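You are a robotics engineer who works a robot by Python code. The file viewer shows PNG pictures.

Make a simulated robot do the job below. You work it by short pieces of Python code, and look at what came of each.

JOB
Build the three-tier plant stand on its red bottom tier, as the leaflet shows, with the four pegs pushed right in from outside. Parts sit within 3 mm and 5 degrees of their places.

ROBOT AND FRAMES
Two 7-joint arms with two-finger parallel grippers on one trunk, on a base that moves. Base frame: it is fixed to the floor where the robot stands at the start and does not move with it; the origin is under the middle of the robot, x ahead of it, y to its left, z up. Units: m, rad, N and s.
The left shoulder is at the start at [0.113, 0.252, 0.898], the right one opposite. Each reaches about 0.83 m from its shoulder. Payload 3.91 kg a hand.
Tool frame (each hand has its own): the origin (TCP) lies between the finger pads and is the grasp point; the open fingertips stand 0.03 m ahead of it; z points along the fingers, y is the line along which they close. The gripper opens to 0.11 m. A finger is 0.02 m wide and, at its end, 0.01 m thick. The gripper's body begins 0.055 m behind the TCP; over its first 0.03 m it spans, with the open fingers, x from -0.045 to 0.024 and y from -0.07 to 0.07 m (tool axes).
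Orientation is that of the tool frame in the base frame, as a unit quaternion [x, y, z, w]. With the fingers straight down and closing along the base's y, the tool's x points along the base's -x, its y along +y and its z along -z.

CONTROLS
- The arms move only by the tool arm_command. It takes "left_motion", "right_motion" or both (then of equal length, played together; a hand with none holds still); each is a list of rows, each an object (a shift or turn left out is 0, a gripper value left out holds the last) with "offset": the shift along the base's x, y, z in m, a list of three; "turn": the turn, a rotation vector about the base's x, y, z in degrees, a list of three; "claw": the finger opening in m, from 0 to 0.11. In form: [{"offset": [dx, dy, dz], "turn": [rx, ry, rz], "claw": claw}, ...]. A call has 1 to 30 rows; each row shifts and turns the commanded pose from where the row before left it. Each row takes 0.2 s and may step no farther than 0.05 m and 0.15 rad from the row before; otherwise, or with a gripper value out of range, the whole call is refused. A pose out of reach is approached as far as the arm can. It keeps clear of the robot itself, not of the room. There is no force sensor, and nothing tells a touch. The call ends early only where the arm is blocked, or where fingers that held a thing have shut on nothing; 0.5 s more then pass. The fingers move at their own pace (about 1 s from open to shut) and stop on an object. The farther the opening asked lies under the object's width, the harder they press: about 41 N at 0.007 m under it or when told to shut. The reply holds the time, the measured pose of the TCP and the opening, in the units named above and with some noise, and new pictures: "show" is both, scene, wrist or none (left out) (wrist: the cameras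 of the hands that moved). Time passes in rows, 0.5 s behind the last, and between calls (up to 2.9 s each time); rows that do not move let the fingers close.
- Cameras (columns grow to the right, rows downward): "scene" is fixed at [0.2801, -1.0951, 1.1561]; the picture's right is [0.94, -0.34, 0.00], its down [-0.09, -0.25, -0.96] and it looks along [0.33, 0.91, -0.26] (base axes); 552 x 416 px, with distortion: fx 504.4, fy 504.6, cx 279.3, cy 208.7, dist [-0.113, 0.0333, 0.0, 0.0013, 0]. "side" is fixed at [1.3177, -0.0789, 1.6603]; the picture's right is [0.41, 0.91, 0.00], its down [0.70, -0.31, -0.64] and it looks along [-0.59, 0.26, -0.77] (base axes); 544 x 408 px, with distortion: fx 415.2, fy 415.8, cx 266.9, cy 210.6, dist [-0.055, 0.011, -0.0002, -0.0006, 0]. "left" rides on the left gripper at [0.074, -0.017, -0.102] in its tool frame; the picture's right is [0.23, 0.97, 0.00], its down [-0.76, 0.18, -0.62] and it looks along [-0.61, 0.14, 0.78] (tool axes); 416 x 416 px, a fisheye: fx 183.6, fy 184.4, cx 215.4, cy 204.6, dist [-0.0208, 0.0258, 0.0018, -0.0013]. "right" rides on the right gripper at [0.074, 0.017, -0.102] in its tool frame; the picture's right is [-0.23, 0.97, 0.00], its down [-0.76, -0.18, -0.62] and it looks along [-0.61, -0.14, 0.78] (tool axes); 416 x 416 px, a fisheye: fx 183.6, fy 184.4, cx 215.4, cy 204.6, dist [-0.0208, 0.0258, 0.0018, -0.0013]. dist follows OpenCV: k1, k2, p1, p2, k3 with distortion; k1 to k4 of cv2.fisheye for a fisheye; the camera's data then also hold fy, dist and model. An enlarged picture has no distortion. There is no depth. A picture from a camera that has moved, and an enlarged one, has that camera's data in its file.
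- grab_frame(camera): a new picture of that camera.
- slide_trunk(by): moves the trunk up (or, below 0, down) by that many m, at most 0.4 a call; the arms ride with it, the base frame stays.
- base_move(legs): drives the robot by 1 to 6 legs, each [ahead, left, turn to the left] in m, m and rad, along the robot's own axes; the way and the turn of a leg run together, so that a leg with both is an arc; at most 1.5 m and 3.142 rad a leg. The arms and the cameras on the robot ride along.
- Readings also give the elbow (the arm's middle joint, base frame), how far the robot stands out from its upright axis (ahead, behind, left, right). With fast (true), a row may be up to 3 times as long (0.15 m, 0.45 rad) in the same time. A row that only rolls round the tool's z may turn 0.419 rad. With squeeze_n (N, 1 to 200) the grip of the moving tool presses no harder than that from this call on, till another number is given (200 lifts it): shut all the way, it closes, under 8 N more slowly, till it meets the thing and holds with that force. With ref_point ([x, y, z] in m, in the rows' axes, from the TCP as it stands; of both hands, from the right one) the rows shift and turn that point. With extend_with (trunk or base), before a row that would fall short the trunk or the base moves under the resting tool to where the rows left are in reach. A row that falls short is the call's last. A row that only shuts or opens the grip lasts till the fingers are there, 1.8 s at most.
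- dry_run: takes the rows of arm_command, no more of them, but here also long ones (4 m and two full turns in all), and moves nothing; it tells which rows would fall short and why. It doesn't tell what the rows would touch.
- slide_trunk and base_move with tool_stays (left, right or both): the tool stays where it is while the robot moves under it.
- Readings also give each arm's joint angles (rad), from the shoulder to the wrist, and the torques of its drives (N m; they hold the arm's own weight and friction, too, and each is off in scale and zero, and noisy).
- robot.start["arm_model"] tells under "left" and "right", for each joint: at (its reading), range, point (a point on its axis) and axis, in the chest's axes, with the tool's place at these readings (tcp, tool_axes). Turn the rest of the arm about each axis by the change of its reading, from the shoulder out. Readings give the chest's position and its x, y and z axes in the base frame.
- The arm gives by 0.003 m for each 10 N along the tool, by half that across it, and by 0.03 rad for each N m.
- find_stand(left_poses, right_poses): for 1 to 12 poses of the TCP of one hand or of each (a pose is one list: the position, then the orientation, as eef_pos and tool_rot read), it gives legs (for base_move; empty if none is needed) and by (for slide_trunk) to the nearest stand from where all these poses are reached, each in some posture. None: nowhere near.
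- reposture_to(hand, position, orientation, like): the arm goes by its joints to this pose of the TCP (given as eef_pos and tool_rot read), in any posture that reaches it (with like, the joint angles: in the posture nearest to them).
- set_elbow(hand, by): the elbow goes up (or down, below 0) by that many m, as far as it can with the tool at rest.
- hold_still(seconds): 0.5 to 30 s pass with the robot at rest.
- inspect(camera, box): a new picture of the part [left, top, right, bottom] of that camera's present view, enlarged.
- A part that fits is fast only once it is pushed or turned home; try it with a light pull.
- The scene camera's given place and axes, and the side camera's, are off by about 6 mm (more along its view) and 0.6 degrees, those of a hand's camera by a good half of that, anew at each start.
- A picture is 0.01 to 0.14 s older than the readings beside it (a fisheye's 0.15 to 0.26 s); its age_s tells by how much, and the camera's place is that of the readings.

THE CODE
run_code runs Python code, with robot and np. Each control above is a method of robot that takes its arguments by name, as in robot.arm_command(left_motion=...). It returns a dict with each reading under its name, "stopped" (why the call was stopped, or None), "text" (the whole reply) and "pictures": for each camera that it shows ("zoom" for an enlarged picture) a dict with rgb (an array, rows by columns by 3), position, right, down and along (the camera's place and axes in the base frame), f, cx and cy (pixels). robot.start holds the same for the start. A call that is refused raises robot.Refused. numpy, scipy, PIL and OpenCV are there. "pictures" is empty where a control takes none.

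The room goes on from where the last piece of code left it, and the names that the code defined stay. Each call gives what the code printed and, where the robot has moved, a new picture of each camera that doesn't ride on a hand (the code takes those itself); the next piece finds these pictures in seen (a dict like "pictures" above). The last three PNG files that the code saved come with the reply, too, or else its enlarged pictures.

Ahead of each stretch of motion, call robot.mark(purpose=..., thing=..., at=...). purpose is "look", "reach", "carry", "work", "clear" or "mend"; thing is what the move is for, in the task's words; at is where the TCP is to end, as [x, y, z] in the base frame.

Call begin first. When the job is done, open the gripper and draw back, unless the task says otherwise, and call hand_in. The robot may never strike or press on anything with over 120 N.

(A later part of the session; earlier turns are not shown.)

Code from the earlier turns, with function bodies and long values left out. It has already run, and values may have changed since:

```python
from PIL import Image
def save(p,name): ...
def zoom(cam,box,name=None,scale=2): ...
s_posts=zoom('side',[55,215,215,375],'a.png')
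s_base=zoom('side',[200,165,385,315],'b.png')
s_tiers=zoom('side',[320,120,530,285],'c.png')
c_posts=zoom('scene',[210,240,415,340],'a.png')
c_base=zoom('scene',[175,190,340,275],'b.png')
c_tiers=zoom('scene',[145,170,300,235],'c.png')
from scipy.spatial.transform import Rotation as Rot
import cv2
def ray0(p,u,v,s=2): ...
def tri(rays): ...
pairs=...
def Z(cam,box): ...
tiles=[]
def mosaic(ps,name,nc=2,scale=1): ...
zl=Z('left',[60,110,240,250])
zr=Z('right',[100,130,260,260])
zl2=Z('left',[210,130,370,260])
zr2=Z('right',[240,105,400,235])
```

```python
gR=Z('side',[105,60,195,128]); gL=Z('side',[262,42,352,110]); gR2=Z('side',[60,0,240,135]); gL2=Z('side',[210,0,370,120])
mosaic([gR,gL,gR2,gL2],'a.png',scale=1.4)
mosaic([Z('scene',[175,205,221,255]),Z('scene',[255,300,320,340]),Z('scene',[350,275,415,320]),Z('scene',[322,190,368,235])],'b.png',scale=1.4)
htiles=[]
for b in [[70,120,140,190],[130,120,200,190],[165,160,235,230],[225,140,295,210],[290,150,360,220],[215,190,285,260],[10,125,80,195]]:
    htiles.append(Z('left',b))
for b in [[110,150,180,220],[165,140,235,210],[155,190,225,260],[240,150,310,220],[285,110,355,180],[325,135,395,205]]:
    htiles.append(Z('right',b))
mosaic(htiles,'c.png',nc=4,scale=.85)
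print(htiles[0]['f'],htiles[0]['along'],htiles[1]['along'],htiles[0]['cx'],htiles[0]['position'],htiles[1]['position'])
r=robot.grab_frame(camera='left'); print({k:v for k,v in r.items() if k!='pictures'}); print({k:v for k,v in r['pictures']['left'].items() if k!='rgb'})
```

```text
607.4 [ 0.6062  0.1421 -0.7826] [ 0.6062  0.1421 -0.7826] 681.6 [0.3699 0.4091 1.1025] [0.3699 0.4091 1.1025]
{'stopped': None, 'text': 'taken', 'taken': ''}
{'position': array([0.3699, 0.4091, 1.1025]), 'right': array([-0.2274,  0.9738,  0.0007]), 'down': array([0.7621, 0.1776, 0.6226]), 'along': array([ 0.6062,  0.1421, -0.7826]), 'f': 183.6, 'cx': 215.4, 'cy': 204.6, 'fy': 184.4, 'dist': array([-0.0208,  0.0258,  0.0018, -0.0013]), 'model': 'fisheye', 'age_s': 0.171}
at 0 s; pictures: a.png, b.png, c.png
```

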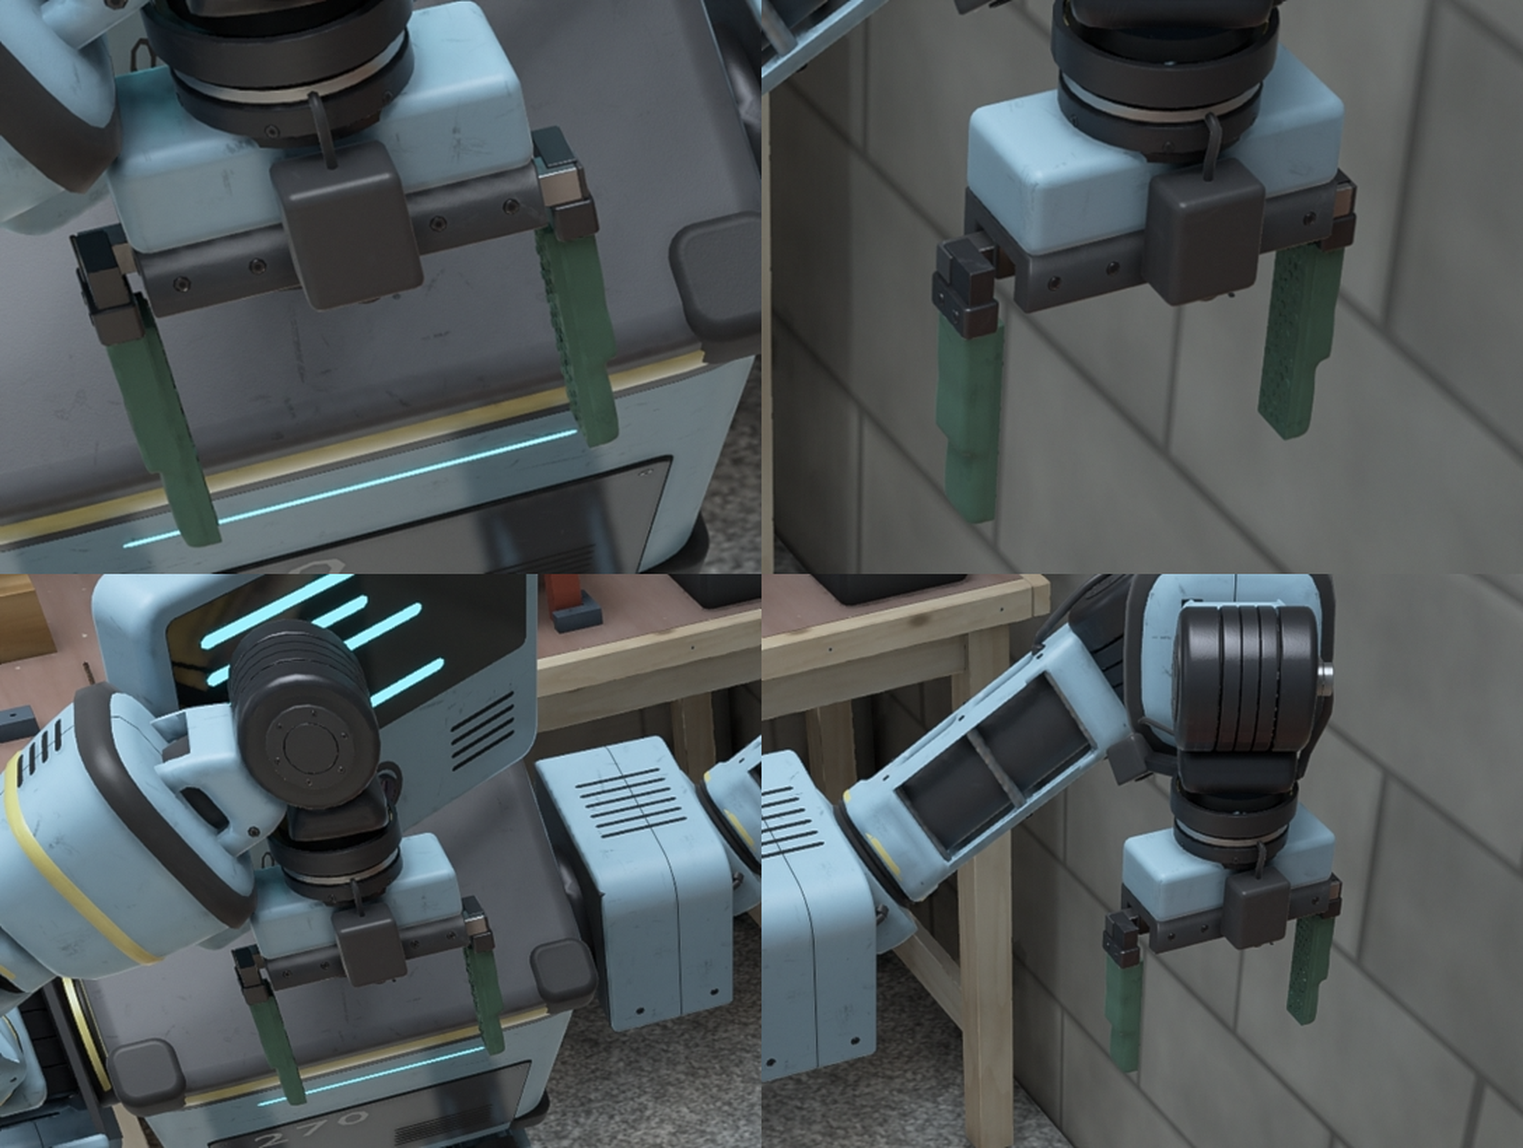

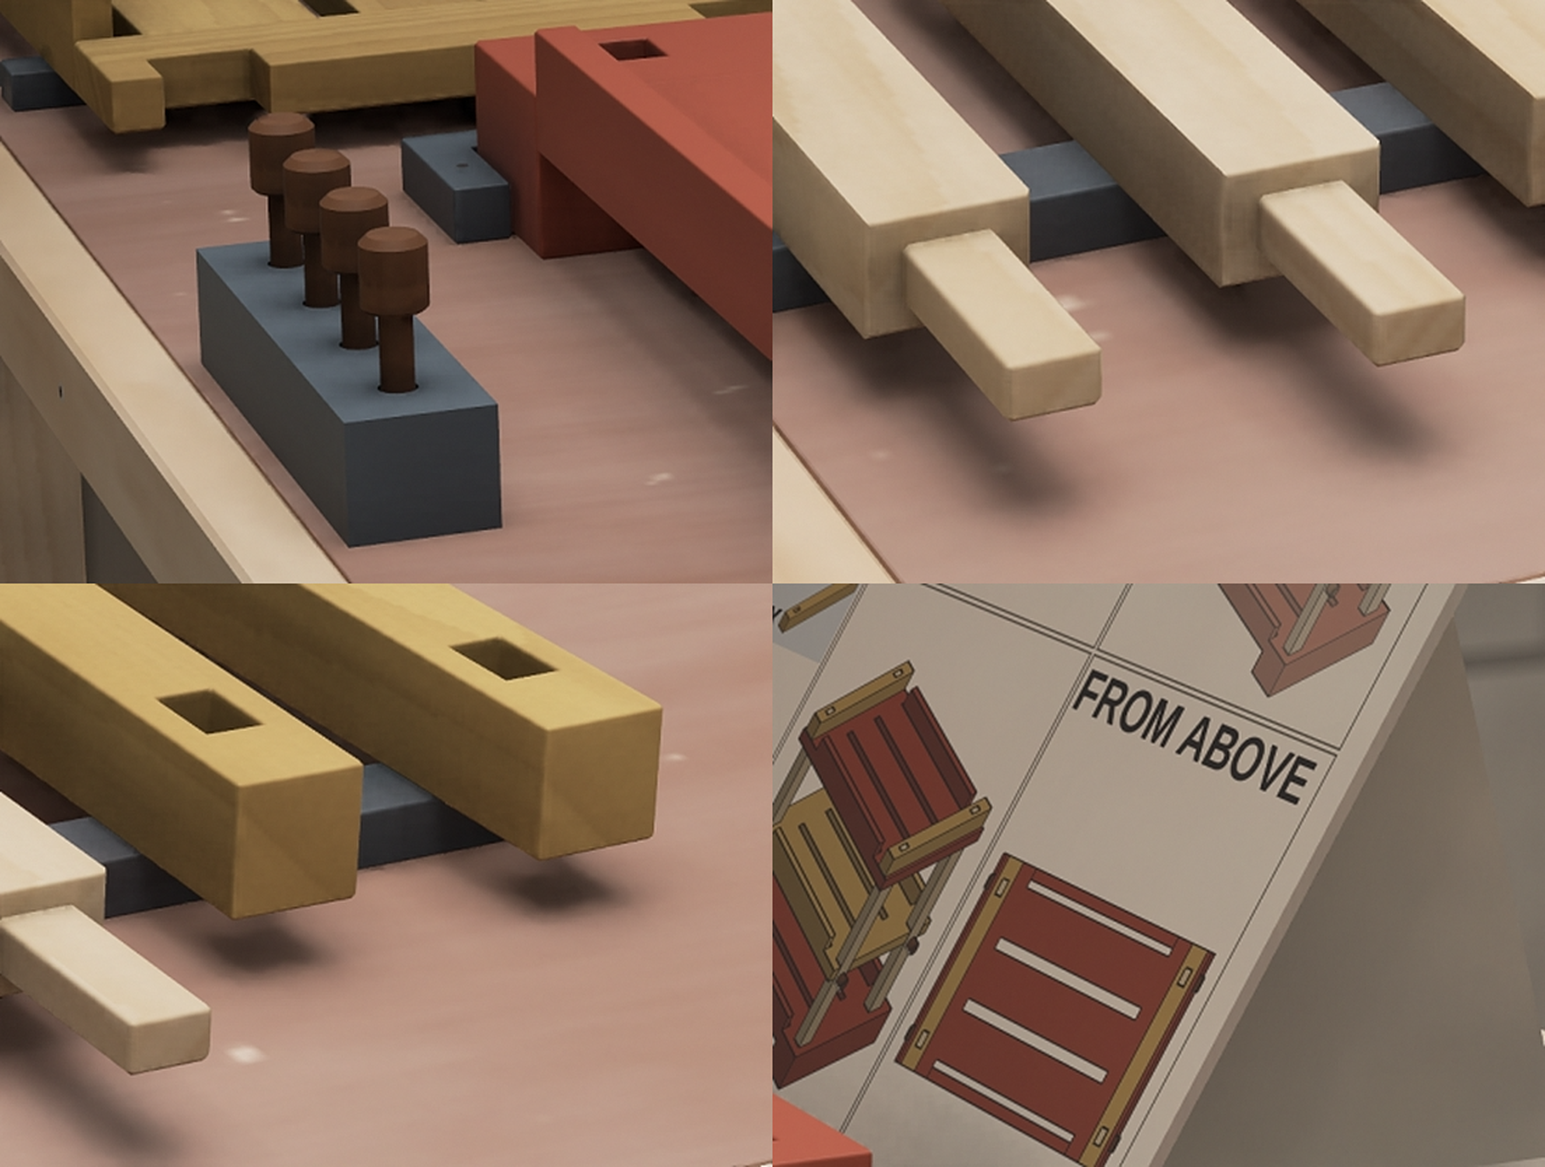

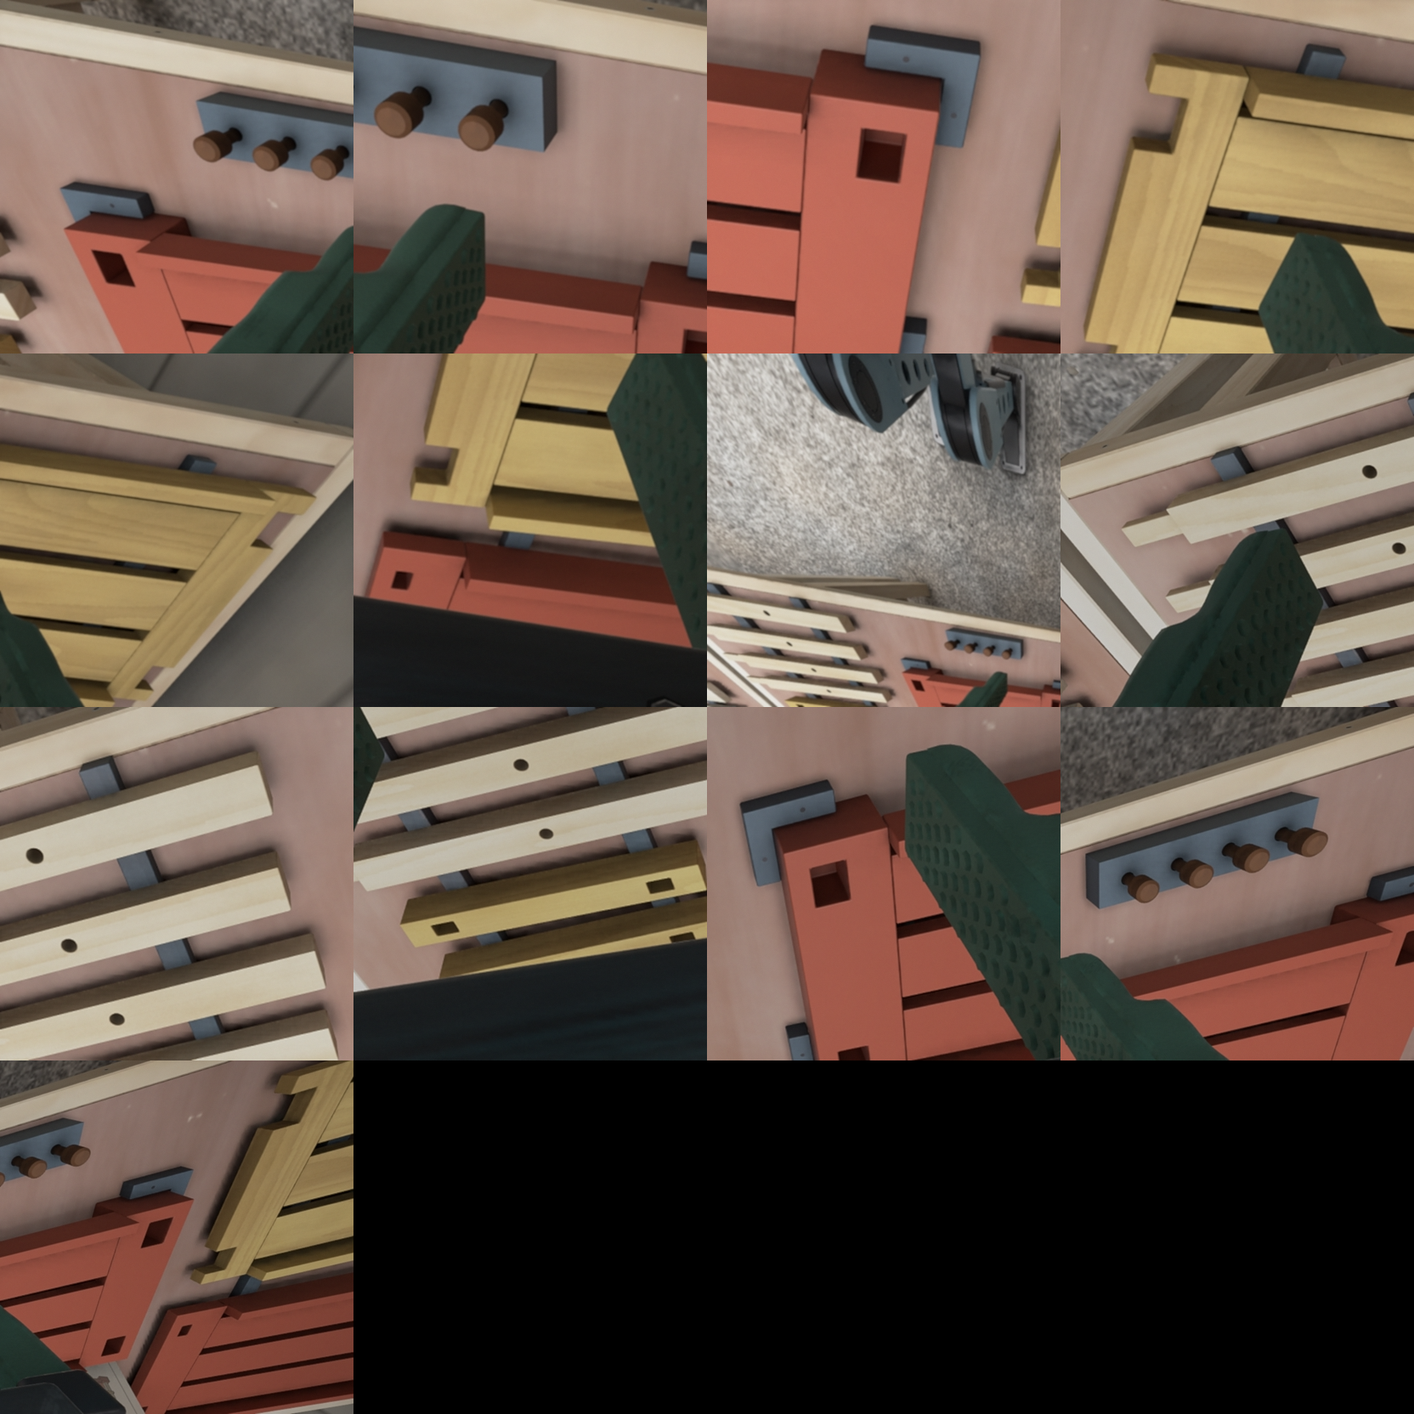

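```python
lib=r'''
import itertools, copy
from scipy.ndimage import map_coordinates, gaussian_filter
def RV(v): return Rot.from_rotvec(v).as_matrix()
def Rz(a): return RV([0,0,a])
def Rx(a): return RV([a,0,0])
def Ry(a): return RV([0,a,0])
def T_(R,t):
    T=np.eye(4);T[:3,:3]=R;T[:3,3]=t;return T
def bx(c,s): c=np.array(c,float);s=np.array(s,float)/2; return np.r_[c-s,c+s]
def bb(x0,x1,y0,y1,z0,z1): return np.array([min(x0,x1),min(y0,y1),min(z0,z1),max(x0,x1),max(y0,y1),max(z0,z1)])
S2=[(-1,-1),(1,-1),(-1,1),(1,1)]
# shapes: return pos boxes, neg boxes. tiers: origin at centre of top face
def tier_common(P,k):
    W=P['W'];Li=P[k+'Li']
    pos=[bb(s*W/2,s*(W/2-P['lipw']),-Li/2,Li/2,-0.005,P['liph']) for s in(-1,1)]
    neg=[bb(s*P['s1'],s*P['s2'],-Li/2,Li/2,-P[k+'T'],0) for s in(-1,1)]+[bb(s*P['s3'],s*(W/2-P['lipw']),-Li/2,Li/2,-P[k+'T'],0) for s in(-1,1)]
    return pos,neg
def sh_base(P):
    pos,neg=tier_common(P,'b'); W=P['W']
    pos.append(bb(-W/2,W/2,-P['bL']/2,P['bL']/2,-P['bT'],0))
    neg.append(bb(-W/2,W/2,-P['bLi']/2,P['bLi']/2,-P['bT'],-P['tT']))
    neg+=[bx([a*P['px'],b*P['py'],-P['mD']/2],[P['mx'],P['my'],P['mD']]) for a,b in S2]
    return pos,neg
def sh_top(P):
    pos,neg=tier_common(P,'t'); W=P['W']
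    pos.append(bb(-W/2,W/2,-P['tL']/2,P['tL']/2,-P['tT'],0))
    neg+=[bx([a*P['tpx'],b*P['tpy'],-P['tT']/2],[P['thx'],P['thy'],P['tT']]) for a,b in S2]
    return pos,neg
def sh_yel(P):
    pos,neg=tier_common(P,'y'); W=P['W']
    pos.append(bb(-W/2,W/2,-P['yL']/2,P['yL']/2,-P['yT'],0))
    neg+=[bb(a*P['n1'],a*P['n2'],b*P['ny'],b*P['yL']/2,-P['yT'],0) for a,b in S2]
    return pos,neg
def sh_post(P): # origin bottom centre, z up
    return [bx([0,0,P['pL']/2],[P['pw'],P['pt'],P['pL']]),bx([0,0,P['pL']+P['tl']/2],[P['tw'],P['tt'],P['tl']])],[]
def sh_rail(P): # origin centre top, x along
    return [bx([0,0,-P['rH']/2],[P['rL'],P['rW'],P['rH']])],[bx([a*P['rpx'],0,-P['rH']/2],[P['rhx'],P['rhy'],P['rH']]) for a in(-1,1)]
def sh_holder(P): return [bx([0,0,-P['hH']/2],[P['hW'],P['hL'],P['hH']])],[]
def inside(X,pos,neg):
    m=np.zeros(X.shape[:-1],bool)
    for b in pos: m|=np.all((X>b[:3])&(X<b[3:]),-1)
    for b in neg: m&=~np.all((X>b[:3])&(X<b[3:]),-1)
    return m
def decomp(pos,neg):
    out=[b.copy() for b in pos]
    for n in neg:
        new=[]
        for b in out:
            if np.any(np.minimum(b[3:],n[3:])-np.maximum(b[:3],n[:3])<1e-7): new.append(b);continue
            b=b.copy()
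            for a in range(3):
                if n[a]>b[a]+1e-7: c=b.copy();c[3+a]=n[a];new.append(c);b[a]=n[a]
                if n[3+a]<b[3+a]-1e-7: c=b.copy();c[a]=n[3+a];new.append(c);b[3+a]=n[3+a]
        out=new
    return np.array(out)
def samples(shape,P,step=0.006):
    pos,neg=shape(P); B=np.array(pos+neg); out=[];seen_=set()
    for bi,b in enumerate(B):
        for ax in range(3):
            o=[a for a in range(3) if a!=ax]; L=b[3+ax]-b[ax]
            if L<0.004: continue
            n=int(np.clip(L/step,4,40)); m=min(0.002/L,.3)
            ts=np.linspace(m,1-m,n)
            for w0,w1 in itertools.product((0,1),(0,1)):
                w=np.zeros((n,3));w[:,ax]=ts;w[:,o[0]]=w0;w[:,o[1]]=w1
                X=b[:3]+w*(b[3:]-b[:3]); D=np.zeros((4,3));D[:,o]=S2
                occ=np.stack([inside(X+d*2e-4,pos,neg) for d in D],1)
                for i in np.where(occ.sum(1)==1)[0]:
                    key=tuple(np.round(X[i]*2000).astype(int))
                    if key in seen_: continue
                    seen_.add(key)
                    out.append(np.r_[bi,w[i],ax,-D[np.argmax(occ[i])]])
    return np.array(out)
def spos(S,B): b=B[S[:,0].astype(int)]; return b[:,:3]+S[:,1:4]*(b[:,3:]-b[:,:3])
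def camT(p,P):
    R=np.stack([p['right'],p['down'],p['along']],1)
    if '_R' not in p: U,_,V=np.linalg.svd(R); p['_R']=U@V
    R=p['_R']; c=p['cam']
    d=np.array([P.get(f'{c}.{i}',0) for i in range(6)])
    if 'vid' in p: d=d+np.array([P.get(f"{p['vid']}.{i}",0) for i in range(6)])
    return R@RV(d[3:]),np.array(p['position'])+R@d[:3]
def proj(p,P,X,ct=None):
    R,o=ct or camT(p,P); Y=(np.asarray(X)-o)@R
    if p.get('model')=='fisheye':
        r=np.hypot(Y[...,0],Y[...,1]);th=np.arctan2(r,Y[...,2]);k=p['dist']
        td=th*(1+k[0]*th**2+k[1]*th**4+k[2]*th**6+k[3]*th**8)
        return np.stack([p['f']*td*Y[...,0]/r+p['cx'],p['fy']*td*Y[...,1]/r+p['cy']],-1)
    z=np.maximum(Y[...,2],1e-4); x=Y[...,0]/z;y=Y[...,1]/z
    if 'dist' in p:
        k=p['dist'];r2=x*x+y*y;g=1+k[0]*r2+k[1]*r2*r2
        x,y=x*g+2*k[2]*x*y+k[3]*(r2+2*x*x),y*g+k[2]*(r2+2*y*y)+2*k[3]*x*y
    fs=1+P.get(p['cam']+'.f',0)
    return np.stack([fs*p['f']*x+p['cx']+P.get('pix',0),fs*p.get('fy',p['f'])*y+p['cy']+P.get('pix',0)],-1)
def ray(p,P,u,v):
    R,o=camT(p,P); f=p['f']*(1+P.get(p['cam']+'.f',0)); d=R@np.array([(u-p['cx']-P.get('pix',0))/f,(v-p['cy']-P.get('pix',0))/f,1]); return o,d/np.linalg.norm(d)
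def poseT(name,P,p=None):
    sh,T0=PARTS[name][:2]
    d=np.array([P.get(f'{name}.{i}',0) for i in range(6)])
    T=T_(RV(d[3:])@T0[:3,:3],T0[:3,3]+d[:3])
    if len(PARTS[name])>2: T=p['T'][PARTS[name][2]]@T
    return T
def occluded(X,o,names,P,p):
    m=np.zeros(len(X),bool)
    for n in names:
        T=poseT(n,P,p);B=decomp(*PARTS[n][0](P))
        A=(X-T[:3,3])@T[:3,:3];O=(o-T[:3,3])@T[:3,:3];D=O-A;L=np.linalg.norm(D,axis=1);D=D/L[:,None]+1e-12
        t1=(B[None,:,:3]+5e-5-A[:,None])/D[:,None];t2=(B[None,:,3:]-5e-5-A[:,None])/D[:,None]
        tn=np.minimum(t1,t2).max(2);tf=np.maximum(t1,t2).min(2)
        m|=np.any((tf>tn)&(tf>3e-4)&(tn<L[:,None]),1)
    return m
def edge_search(p,uv,nrm,tan,win,thr=2.0,half=3):
    if '_g' not in p: p['_g']=[gaussian_filter(np.sqrt(p['rgb'][...,c].astype(float)/255+0.02)*255*.8,0.7) for c in range(3)]
    s=np.arange(-win-1,win+1.01,0.5);ta=np.arange(-half,half+.1,1.)
    Q=uv[:,None,None]+s[None,:,None,None]*nrm[:,None,None]+ta[None,None,:,None]*tan[:,None,None]
    pr=np.stack([map_coordinates(g,[Q[...,1],Q[...,0]],order=1,mode='nearest').mean(2) for g in p['_g']],-1)
    pr=(pr/204)**2*255
    G=np.linalg.norm(pr[:,2:]-pr[:,:-2],axis=2);ss=s[1:-1]
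    pk=(G[:,1:-1]>=G[:,2:])&(G[:,1:-1]>=G[:,:-2])
    sc=np.sqrt(G[:,1:-1])*pk*np.exp(-.5*(ss[1:-1]/(win*.7))**2)
    i=sc.argmax(1)+1;r=np.arange(len(i));a,b,c=G[r,i-1],G[r,i],G[r,i+1]
    off=ss[i]+.5*np.clip(.5*(a-c)/(a-2*b+c-1e-9),-1,1)
    return off,b*(sc.max(1)>0)
_SC={}
def measure(p,P,names,occ=None,win=5,thr=4,step=0.006,mask=None):
    occ=names if occ is None else occ
    R,o=camT(p,P);H,W=p['rgb'].shape[:2];obs=[]
    for n in names:
        sh=PARTS[n][0]
        if (sh,step) not in _SC: _SC[(sh,step)]=samples(sh,P,step)
        S=_SC[(sh,step)];pos,neg=sh(P);T=poseT(n,P,p)
        X=spos(S,np.array(pos+neg))@T[:3,:3].T+T[:3,3]
        uv=proj(p,P,X);m=(uv[:,0]>win+3)&(uv[:,0]<W-win-4)&(uv[:,1]>win+3)&(uv[:,1]<H-win-4)&((X-o)@R[:,2]>0.01)
        if not m.any(): continue
        S=S[m];X=X[m];m=~occluded(X,o,occ,P,p)
        if not m.any(): continue
        S=S[m];X=X[m]
        E=np.eye(3)[S[:,4].astype(int)];N=S[:,5:8];V=(o-X)@T[:3,:3]
        nv=(V*N>0).sum(1)
        M=np.cross(E,V);M/=np.linalg.norm(M,axis=1)[:,None];M*=np.sign((M*N).sum(1))[:,None]
        M[nv==2]=N[nv==2]/np.sqrt(2);bev=M-N
        X=X+(bev*P['bev'])@T[:3,:3].T
        uv=proj(p,P,X);t=proj(p,P,X+1e-4*E@T[:3,:3].T)-uv;t/=np.linalg.norm(t,axis=1)[:,None];nr=np.stack([-t[:,1],t[:,0]],1)
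        off,g=edge_search(p,uv,nr,t,win)
        m=(g>thr)&(nv>0)
        mk=p.get('mask')
        if mk is not None: m&=~mk[np.clip(uv[:,1].astype(int),0,H-1),np.clip(uv[:,0].astype(int),0,W-1)]
        obs.append(dict(p=p,n=n,S=S[m],bev=bev[m],uv=(uv+off[:,None]*nr)[m],nr=nr[m],g=g[m],all=uv))
    return obs
def resid(ob,P,cache=None):
    cache={} if cache is None else cache
    if 'fn' in ob: return ob['fn'](P)
    sh=PARTS[ob['n']][0]
    if sh not in cache: pos,neg=sh(P);cache[sh]=np.array(pos+neg)
    if id(ob['p']) not in cache: cache[id(ob['p'])]=camT(ob['p'],P)
    T=poseT(ob['n'],P,ob['p'])
    X=(spos(ob['S'],cache[sh])+ob['bev']*P['bev'])@T[:3,:3].T+T[:3,3]
    return ((proj(ob['p'],P,X,cache[id(ob['p'])])-ob['uv'])*ob['nr']).sum(1)*ob.get('w',1)
class Trk(dict):
    def __getitem__(s,k): s.used.add(k); return dict.__getitem__(s,k)
    def get(s,k,d=None): s.used.add(k); return dict.get(s,k,d)
def fit(obs,P,free,prior={},it=4,c=0.7,sig=1.5,quiet=False):
    obs=[o for o in obs if 'fn' in o or len(o['S'])]; P=dict(P)
    for k in free: P.setdefault(k,0.)
    dep=[]
    for o in obs: t=Trk(P);t.used=set();resid(o,t);dep.append(t.used)
    for _ in range(it):
        ca={};rs=[resid(o,P,ca) for o in obs];ix=np.r_[0,np.cumsum([len(r) for r in rs])];r=np.concatenate(rs)
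        J=np.zeros((len(r),len(free)))
        for j,k in enumerate(free):
            Q=dict(P);Q[k]+=1e-6;ca={}
            for i,o in enumerate(obs):
                if k in dep[i]: J[ix[i]:ix[i+1],j]=(resid(o,Q,ca)-rs[i])/1e-6
        pw=np.array([1/prior[k][1]**2 if k in prior else 1/0.05**2 for k in free]);pr=np.array([P[k]-prior[k][0] if k in prior else 0 for k in free])
        dx=np.zeros(len(free))
        for k2 in range(8):
            rr=r+J@dx;cc=max(c,1.5*np.median(abs(rr)));w=1/(1+(rr/cc)**2)/sig**2
            A=J.T@(J*w[:,None])+np.diag(pw);dx=-np.linalg.solve(A,J.T@(w*r)+pw*pr)
        for j,k in enumerate(free): P[k]+=dx[j]
    rr=r+J@dx; fit.sd=dict(zip(free,np.sqrt(np.diag(np.linalg.inv(A)))))
    if not quiet: print('n',len(r),'med',round(float(np.median(abs(rr))),3),'inl',round(float((abs(rr)<1).mean()),2))
    return P
def overlay(p,P,names,occ=None,scale=2,obs=None):
    im=cv2.resize(p['rgb'].astype('uint8'),None,fx=scale,fy=scale,interpolation=cv2.INTER_CUBIC)
    for o in measure(p,P,names,occ,win=1,step=0.003):
        for u in o['all']: cv2.circle(im,tuple(np.round(((u+.5)*scale-.5)*8).astype(int).tolist()),9,(0,255,255),-1,cv2.LINE_AA,3)
    return im
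def dots(im,uv,scale=2,col=(255,0,255),r=1.3):
    for u in np.reshape(uv,(-1,2)):
        if np.all(abs(u)<5000): cv2.circle(im,tuple(np.round(((u+.5)*scale-.5)*8).astype(int).tolist()),int(r*8),col,-1,cv2.LINE_AA,3)
    return im
def K(n,ix=range(6)): return [f'{n}.{i}' for i in ix]
'''
open('vis.py','w').write(lib); exec(lib)
P=dict(W=.22,lipw=.012,liph=.018,s1=.027,s2=.039,s3=.092,bLi=.26,bL=.38,bT=.045,tT=.015,yT=.015,px=.08,py=.165,mx=.029,my=.022,mD=.03,
 tLi=.26,tL=.366,tpx=.08,tpy=.165,thx=.019,thy=.013,yLi=.26,yL=.35,n1=.064,n2=.096,ny=.153,pL=.27,pw=.027,pt=.02,tl=.042,tw=.016,tt=.01,
 rH=.026,rL=.22,rW=.026,rpx=.08,rhx=.018,rhy=.012,hH=.03,hW=.034,hL=.15,bev=.0008,pix=0.)
def onz(p,u,v,z):
    o,d=ray0(p,u,v); return o+d*(z-o[2])/d[2]
for k,(u,v) in dict(p1=(535,121),p2=(554,202),p3=(597,280),p4=(619,372)).items(): print(k,onz(s_posts,u,v,.7215))
for k,(u,v) in dict(p1=(760,36),p2=(783,112),p3=(832,185),p4=(861,270)).items(): print(k,onz(s_posts,u,v,.7215))
for k,(u,v) in dict(r1=(448,553),r1b=(772,415),r2=(484,668),r2b=(813,511)).items(): print(k,onz(s_posts,u,v,.7275))
for k,(u,v) in dict(a=(352,513),b=(767,330),c=(532,719),d=(966,505),y1=(59,219),y2=(457,57),y3=(260,434),y4=(680,243)).items(): print(k,onz(s_tiers,u,v,.714))
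for k,(u,v) in dict(a=(231,154),b=(494,105),c=(257,198)).items(): print(k,onz(s_base,u,v,.719))
```

```text
p1 [ 0.5426 -0.1491  0.7215]
p2 [ 0.6004 -0.1513  0.7215]
p3 [ 0.6583 -0.1414  0.7215]
p4 [ 0.7165 -0.1438  0.7215]
p1 [ 0.535  -0.0182  0.7215]
p2 [ 0.5925 -0.0215  0.7215]
p3 [ 0.6507 -0.0111  0.7215]
p4 [ 0.7086 -0.0132  0.7215]
r1 [ 0.7829 -0.2404  0.7275]
r1b [ 0.775  -0.0796  0.7275]
r2 [ 0.8458 -0.236   0.7275]
r2b [ 0.8326 -0.076   0.7275]
a [0.7841 0.544  0.714 ]
b [0.7674 0.8746 0.714 ]
c [0.9448 0.5514 0.714 ]
d [0.9281 0.8831 0.714 ]
y1 [0.4922 0.5088 0.714 ]
y2 [0.4611 0.8586 0.714 ]
y3 [0.7094 0.528  0.714 ]
y4 [0.6812 0.8771 0.714 ]
a [0.4972 0.1797 0.719 ]
b [0.5231 0.3314 0.719 ]
c [0.5338 0.1809 0.719 ]
at 0 s; pictures: none, as the robot has not moved
```

```python
import time
d2r=np.pi/180
PARTS={'base':(sh_base,T_(Rz(3.7*d2r),[.7055,.268,.734])),
'yel':(sh_yel,T_(Rz(4.9*d2r),[.586,.693,.714])),
'top':(sh_top,T_(Rz(2.8*d2r),[.856,.7133,.714])),
'holder':(sh_holder,T_(Rz(3.7*d2r),[.5103,.2553,.719])),
'r1':(sh_rail,T_(Rz(92.8*d2r),[.779,-.160,.7275])),
'r2':(sh_rail,T_(Rz(94.7*d2r),[.8392,-.156,.7275]))}
for k,xy,a in [('p1',(.535,-.0182),3.7),('p2',(.5925,-.0215),3.7),('p3',(.6507,-.0111),3.7),('p4',(.7086,-.0132),3.7)]:
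    PARTS[k]=(sh_post,T_(Rz(a*d2r)@Rx(np.pi/2),[*xy,.7115]))
ALL=list(PARTS)
def gmask(p):
    a=cv2.GaussianBlur(p['rgb'].astype('float32'),(0,0),1.5)
    m=((a[...,1]>a[...,0]*1.12)&(a[...,1]>a[...,2]*1.03))
    return cv2.dilate(m.astype('uint8'),np.ones((15,15),'uint8'))>0
for p in htiles: p['mask']=gmask(p)
prior={}
for c,st,sr in [('scene',.006,.01),('side',.006,.01),('left',.003,.006),('right',.003,.006)]:
    for i in range(3): prior[f'{c}.{i}']=(0,st*(1.5 if i==2 else .8)); prior[f'{c}.{i+3}']=(0,sr*.7)
CAMK=K('scene')+K('side')+K('left')+K('right')
POSEK=sum([K(n,[0,1,2,5]) for n in ALL],[])
DIMK=[k for k in P if '.' not in k and k not in('pix',)]
for k in DIMK: prior[k]=(P[k],.003)
prior['bev']=(.0008,.0002)
t0=time.time()
for win,fr,tl in [(10,K('scene')+POSEK,tiles),(8,K('scene')+K('side')+POSEK+DIMK,tiles),(5,K('scene')+K('side')+POSEK+DIMK,tiles)]:
    obs=sum([measure(p,P,ALL,win=win) for p in tl],[])
    P=fit(obs,P,fr,prior,it=2); print(time.time()-t0)
print({k:round(P[k]*1000,1) for k in DIMK})
mosaic([overlay(tiles[i],P,ALL,scale=1.4) for i in (6,22,1,33)],'a.png')
mosaic([overlay(htiles[i],P,ALL,scale=1.4) for i in (2,3,8,10)],'b.png')
```

```text
n 13757 med 0.76 inl 0.59
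2.1179518699645996
n 13999 med 0.146 inl 0.93
3.988765239715576
n 14272 med 0.136 inl 0.95
5.6455817222595215
{'W': np.float64(220.5), 'lipw': np.float64(11.8), 'liph': np.float64(18.0), 's1': np.float64(26.0), 's2': np.float64(38.2), 's3': np.float64(90.2), 'bLi': np.float64(256.8), 'bL': np.float64(380.9), 'bT': np.float64(45.8), 'tT': np.float64(15.6), 'yT': np.float64(15.6), 'px': np.float64(80.2), 'py': np.float64(165.4), 'mx': np.float64(29.6), 'my': np.float64(21.4), 'mD': np.float64(30.0), 'tLi': np.float64(256.8), 'tL': np.float64(368.7), 'tpx': np.float64(80.3), 'tpy': np.float64(165.5), 'thx': np.float64(17.6), 'thy': np.float64(11.3), 'yLi': np.float64(256.8), 'yL': np.float64(350.7), 'n1': np.float64(65.2), 'n2': np.float64(95.3), 'ny': np.float64(154.7), 'pL': np.float64(270.1), 'pw': np.float64(28.5), 'pt': np.float64(20.7), 'tl': np.float64(42.0), 'tw': np.float64(16.0), 'tt': np.float64(9.1), 'rH': np.float64(25.7), 'rL': np.float64(220.3), 'rW': np.float64(26.0), 'rpx': np.float64(80.2), 'rhx': np.float64(17.4), 'rhy': np.float64(11.3), 'hH': np.float64(30.7), 'hW': np.float64(36.8), 'hL': np.float64(150.8), 'bev': np.float64(1.1)}
at 0 s; pictures: a.png, b.png
```

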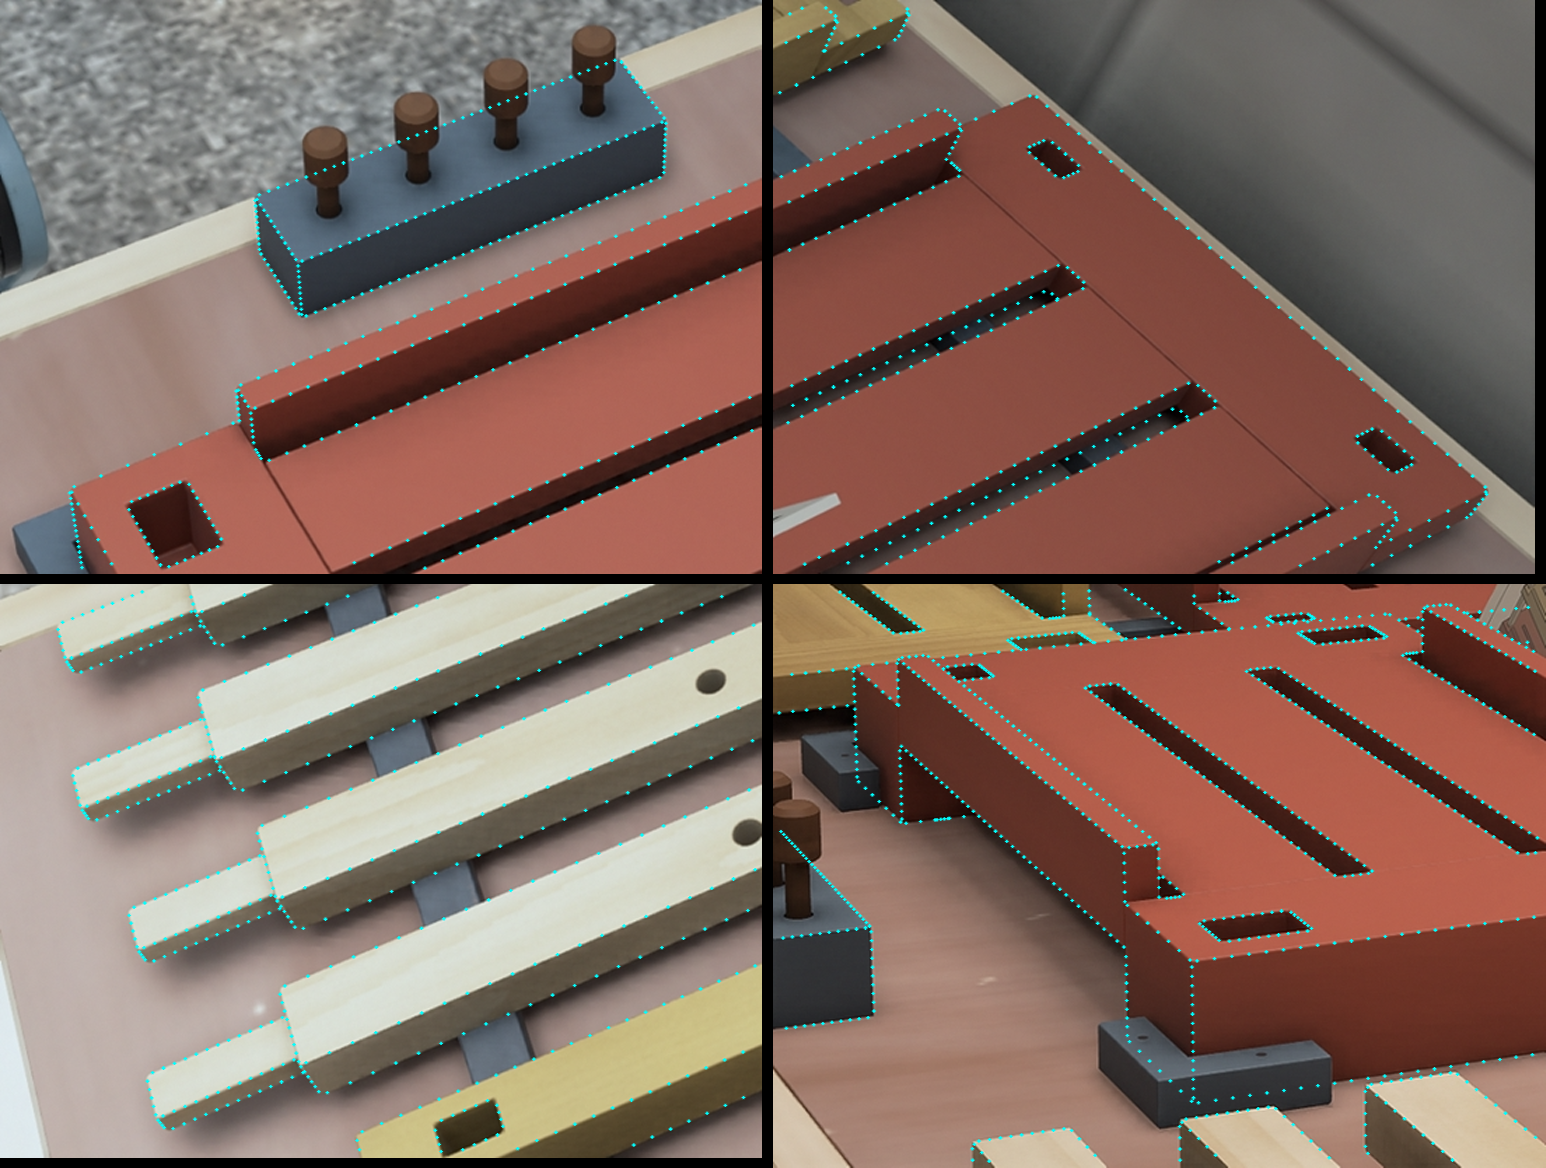

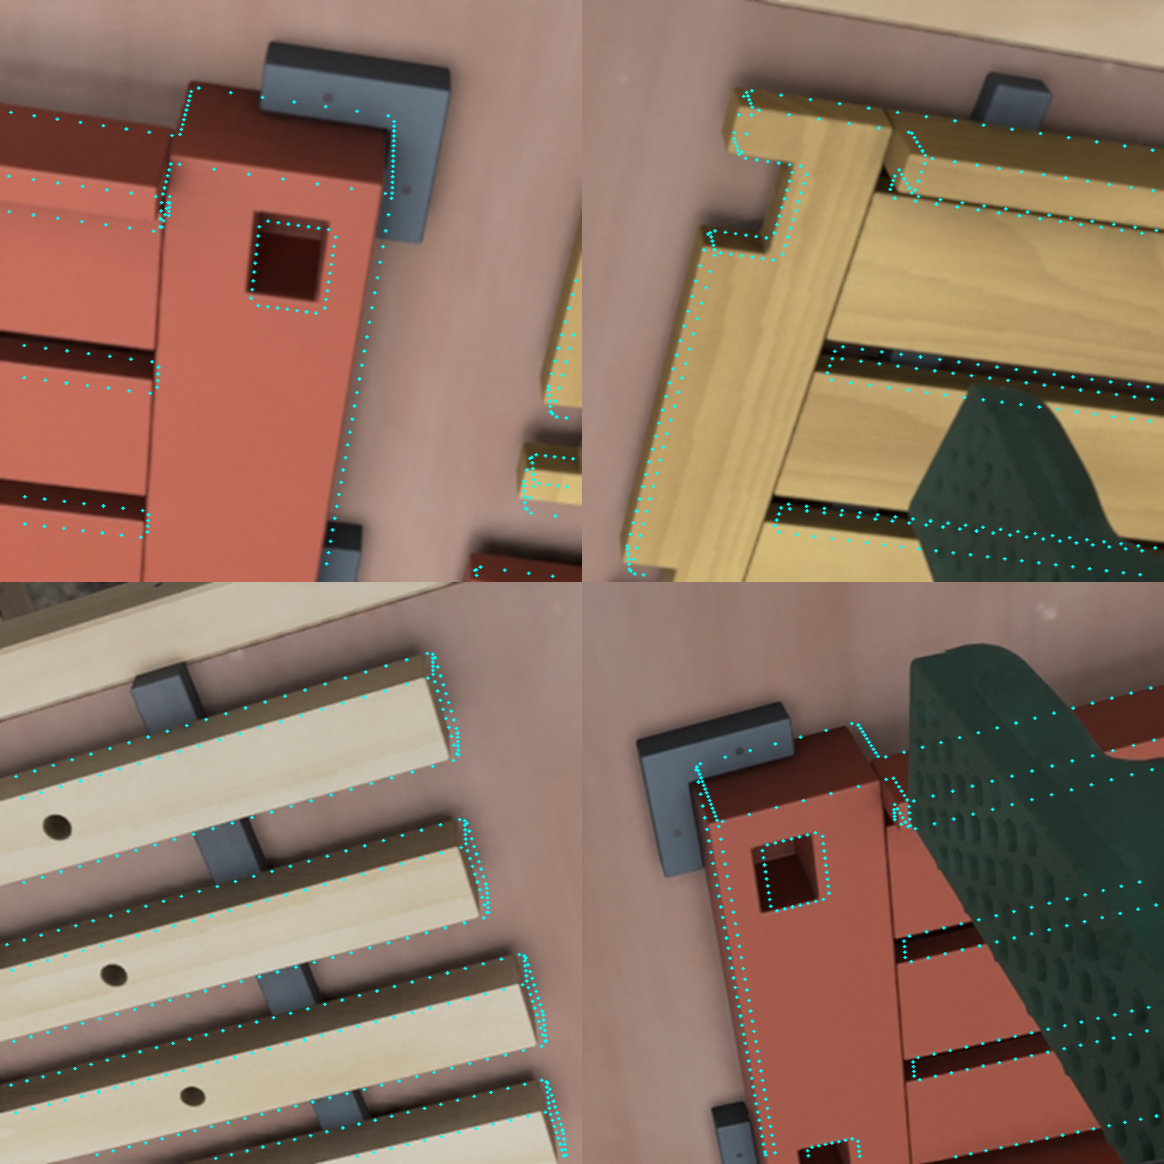

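```python
for win in (14,10,6,4):
    obs=sum([measure(p,P,ALL,win=win) for p in htiles],[])
    P=fit(obs,P,K('left')+K('right'),prior,it=2)
P['tt']=.0103
prior['py']=(.165,.00005);prior['tpy']=(.165,.00005);prior['pix']=(0,.5)
for win in (3,2):
    obs0=sum([measure(p,P,ALL,win=win) for p in tiles+htiles],[])
    P=fit(obs0,P,CAMK+POSEK+DIMK,prior,it=2)
print({k:round(float(P[k])*1000,1) for k in DIMK})
def camrep():
    for c in('scene','side','left','right'): print(c,np.array([P[k] for k in K(c)])*1000,np.array([fit.sd.get(k,0) for k in K(c)])*1000)
def prep(names):
    for n in names:
        T=poseT(n,P); print(n,T[:3,3],round(np.degrees(np.arctan2(T[1,0],T[0,0])),2),np.array([fit.sd.get(k,0) for k in K(n)])*1000)
camrep();prep(ALL)
def Tread(r,h): return T_(Rot.from_quat(r[h+'_tool_rot']).as_matrix(),r[h+'_eef_pos'])
for h,p in(('left',htiles[0]),('right',htiles[-1])):
    print(np.linalg.inv(Tread(robot.start,h))@T_(p['_R'],p['position']))
print(robot.start['left_tool_rot'],robot.start['left_eef_pos'])
# per-tile residual
for p in tiles+htiles:
    rr=np.concatenate([resid(o,P) for o in obs0 if o['p'] is p]); print(p['cam'][:2],round(float(np.median(abs(rr))),2),end='; ')
```

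```text
n 3998 med 0.27 inl 0.72
n 4271 med 0.22 inl 0.83
n 4379 med 0.207 inl 0.88
n 4402 med 0.203 inl 0.91
n 18802 med 0.148 inl 0.95
n 18532 med 0.143 inl 0.97
{'W': 220.0, 'lipw': 11.9, 'liph': 18.0, 's1': 26.0, 's2': 38.0, 's3': 90.0, 'bLi': 256.1, 'bL': 379.9, 'bT': 45.7, 'tT': 15.6, 'yT': 15.6, 'px': 80.0, 'py': 165.0, 'mx': 29.4, 'my': 21.4, 'mD': 30.0, 'tLi': 256.1, 'tL': 367.9, 'tpx': 80.1, 'tpy': 165.0, 'thx': 17.5, 'thy': 11.3, 'yLi': 256.1, 'yL': 350.0, 'n1': 65.1, 'n2': 95.0, 'ny': 154.4, 'pL': 269.5, 'pw': 28.5, 'pt': 20.6, 'tl': 41.9, 'tw': 16.0, 'tt': 9.2, 'rH': 25.6, 'rL': 219.8, 'rW': 26.0, 'rpx': 80.0, 'rhx': 17.2, 'rhy': 11.2, 'hH': 30.6, 'hW': 36.7, 'hL': 150.5, 'bev': 1.2}
scene [ 1.0876  5.8571  7.3691 11.1422 -0.0143 -5.2725] [2.7603 2.0041 1.9377 0.1524 1.8848 0.5374]
side [-4.3936  0.8738 -4.2053  3.9445  1.3754  0.9377] [2.3231 2.296  1.7539 0.3004 1.2949 1.5002]
left [ 2.1104 -0.5775 -5.6563 -5.8561 -7.9882 -2.1722] [1.5876 1.67   2.4044 0.6753 1.2792 1.5265]
right [-0.1897  1.7608  2.4319  4.8532  2.207  -2.6131] [1.6175 1.581  2.2996 0.481  1.2549 1.5281]
base [0.707  0.2642 0.7448] 3.73 [1.949  1.6558 2.0958 0.     0.     1.9531]
yel [0.5892 0.6877 0.7266] 4.74 [2.3189 1.6186 2.0981 0.     0.     1.9582]
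top [0.8588 0.7052 0.7266] 2.73 [2.348  1.781  2.0989 0.     0.     1.9597]
holder [0.5124 0.2516 0.7293] 3.7 [1.9382 1.5853 2.0974 0.     0.     2.1475]
r1 [ 0.7799 -0.1618  0.7368] 92.75 [1.8933 1.717  2.0958 0.     0.     2.0112]
r2 [ 0.8398 -0.158   0.7368] 94.74 [1.8957 1.7628 2.0963 0.     0.     2.0249]
p1 [ 0.5352 -0.0219  0.721 ] 3.72 [1.8658 1.596  2.0961 0.     0.     1.9714]
p2 [ 0.5934 -0.0241  0.721 ] 3.73 [1.8667 1.6114 2.0959 0.     0.     1.9724]
p3 [ 0.6509 -0.0144  0.721 ] 3.74 [1.868  1.6336 2.0958 0.     0.     1.9703]
p4 [ 0.7092 -0.0166  0.721 ] 3.75 [1.8702 1.6639 2.0959 0.     0.     1.9715]
[[ 0.2274 -0.7621 -0.6062  0.0764]
 [ 0.9738  0.1788  0.1405 -0.0171]
 [ 0.0013 -0.6222  0.7828 -0.1013]
 [ 0.      0.      0.      1.    ]]
[[-0.225  -0.7604 -0.6092  0.0746]
 [ 0.9743 -0.1768 -0.1393  0.0151]
 [-0.0017 -0.6249  0.7807 -0.1019]
 [ 0.      0.      0.      1.    ]]
[0.0, 1.0, 0.001, 0.0] [0.4463, 0.4264, 1.0012]
si 0.17; si 0.2; si 0.19; si 0.08; si 0.12; si 0.1; si 0.15; si 0.24; si 0.29; si 0.07; si 0.13; si 0.16; si 0.16; si 0.12; si 0.14; si 0.15; si 0.18; si 0.15; si 0.12; si 0.12; si 0.11; si 0.28; si 0.12; si 0.15; sc 0.12; sc 0.11; sc 0.16; sc 0.07; sc 0.15; sc 0.14; sc 0.14; sc 0.19; sc 0.08; sc 0.1; sc 0.14; sc 0.14; le 0.22; le 0.28; le 0.32; le 0.21; le 0.3; le 0.2; le 0.32; ri 0.2; ri 0.14; ri 0.12; ri 0.27; ri 0.13; ri 0.1;
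at 0 s; pictures: none, as the robot has not moved
```

```python
def mount(s):
    R=np.array([[s*.2262,-.7612,-.6077],[.9741,s*.1773,s*.1405],[0,-.6236,.7817]]);U,_,V=np.linalg.svd(R)
    return T_(U@V,[.074,-s*.017,-.102])
MN={'left':mount(1),'right':mount(-1)}
def toolT(p):
    camT(p,P); return T_(p['_R'],p['position'])@np.linalg.inv(MN[p['cam']])
T0={'left':toolT(htiles[0]),'right':toolT(htiles[-1])}
print(T0)
for p in htiles+[gR,gL]: p['T']=T0
def fingerpts(g=.11):
    out=[]
    for s in(-1,1):
        for x in(-.01,.01):
            for y in(0,.01):
                out+=[[x,s*(g/2+y),z] for z in np.linspace(-.05 if y==0 else 0.005,.03,15)]
            out+=[[x,s*(g/2+y),.03] for y in np.linspace(0,.01,5)]
        for y in(0,.01): out+=[[x,s*(g/2+y),.03] for x in np.linspace(-.01,.01,9)]
    return np.array(out)
def tp(T,X): return np.asarray(X)@T[:3,:3].T+T[:3,3]
def up(p,s=2): return cv2.resize(p['rgb'].astype('uint8'),None,fx=s,fy=s,interpolation=cv2.INTER_CUBIC)
fl=Z('left',[85,145,175,255]);fl2=Z('left',[245,170,335,280]);fr=Z('right',[90,170,180,280]);fr2=Z('right',[260,145,350,255])
for p in(fl,fl2,fr,fr2):p['T']=T0
mosaic([dots(up(p),proj(p,P,tp(T0[h],fingerpts()))) for p,h in((gR,'right'),(gL,'left'))],'a.png',nc=1)
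mosaic([dots(up(p),proj(p,P,tp(T0[p['cam']],fingerpts()))) for p in(fl,fl2,fr,fr2)],'b.png')
for c in('scene','side','left','right'): prior[c+'.f']=(0,.005)
Q=fit(obs0,P,CAMK+POSEK+DIMK+[c+'.f' for c in('scene','side','left','right')]+['pix'],prior,it=2)
print({k:(Q[k],fit.sd[k]) for k in Q if k.endswith('.f') or k=='pix'}, poseT('base',Q)[:3,3])
```

```text
{'left': array([[-1.    , -0.0012, -0.0016,  0.4437],
       [-0.0012,  1.    ,  0.0007,  0.4263],
       [ 0.0016,  0.0007, -1.    ,  1.0004],
       [ 0.    ,  0.    ,  0.    ,  1.    ]]), 'right': array([[-1.    ,  0.0008,  0.0018,  0.4319],
       [ 0.0008,  1.    ,  0.001 , -0.0036],
       [-0.0018,  0.001 , -1.    ,  1.0561],
       [ 0.    ,  0.    ,  0.    ,  1.    ]])}
n 18532 med 0.142 inl 0.97
{'pix': (np.float64(-0.3529157303874276), np.float64(0.09327282681588953)), 'scene.f': (np.float64(0.00012051562660769351), np.float64(0.0008377665790495886)), 'side.f': (np.float64(-0.0017156711574277058), np.float64(0.0013928504290607031)), 'left.f': (np.float64(-0.0014647012974190034), np.float64(0.002286446468426346)), 'right.f': (np.float64(-0.0003550848155657556), np.float64(0.0015431474901780693))} [0.7068 0.2643 0.7449]
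at 0 s; pictures: a.png, b.png
```

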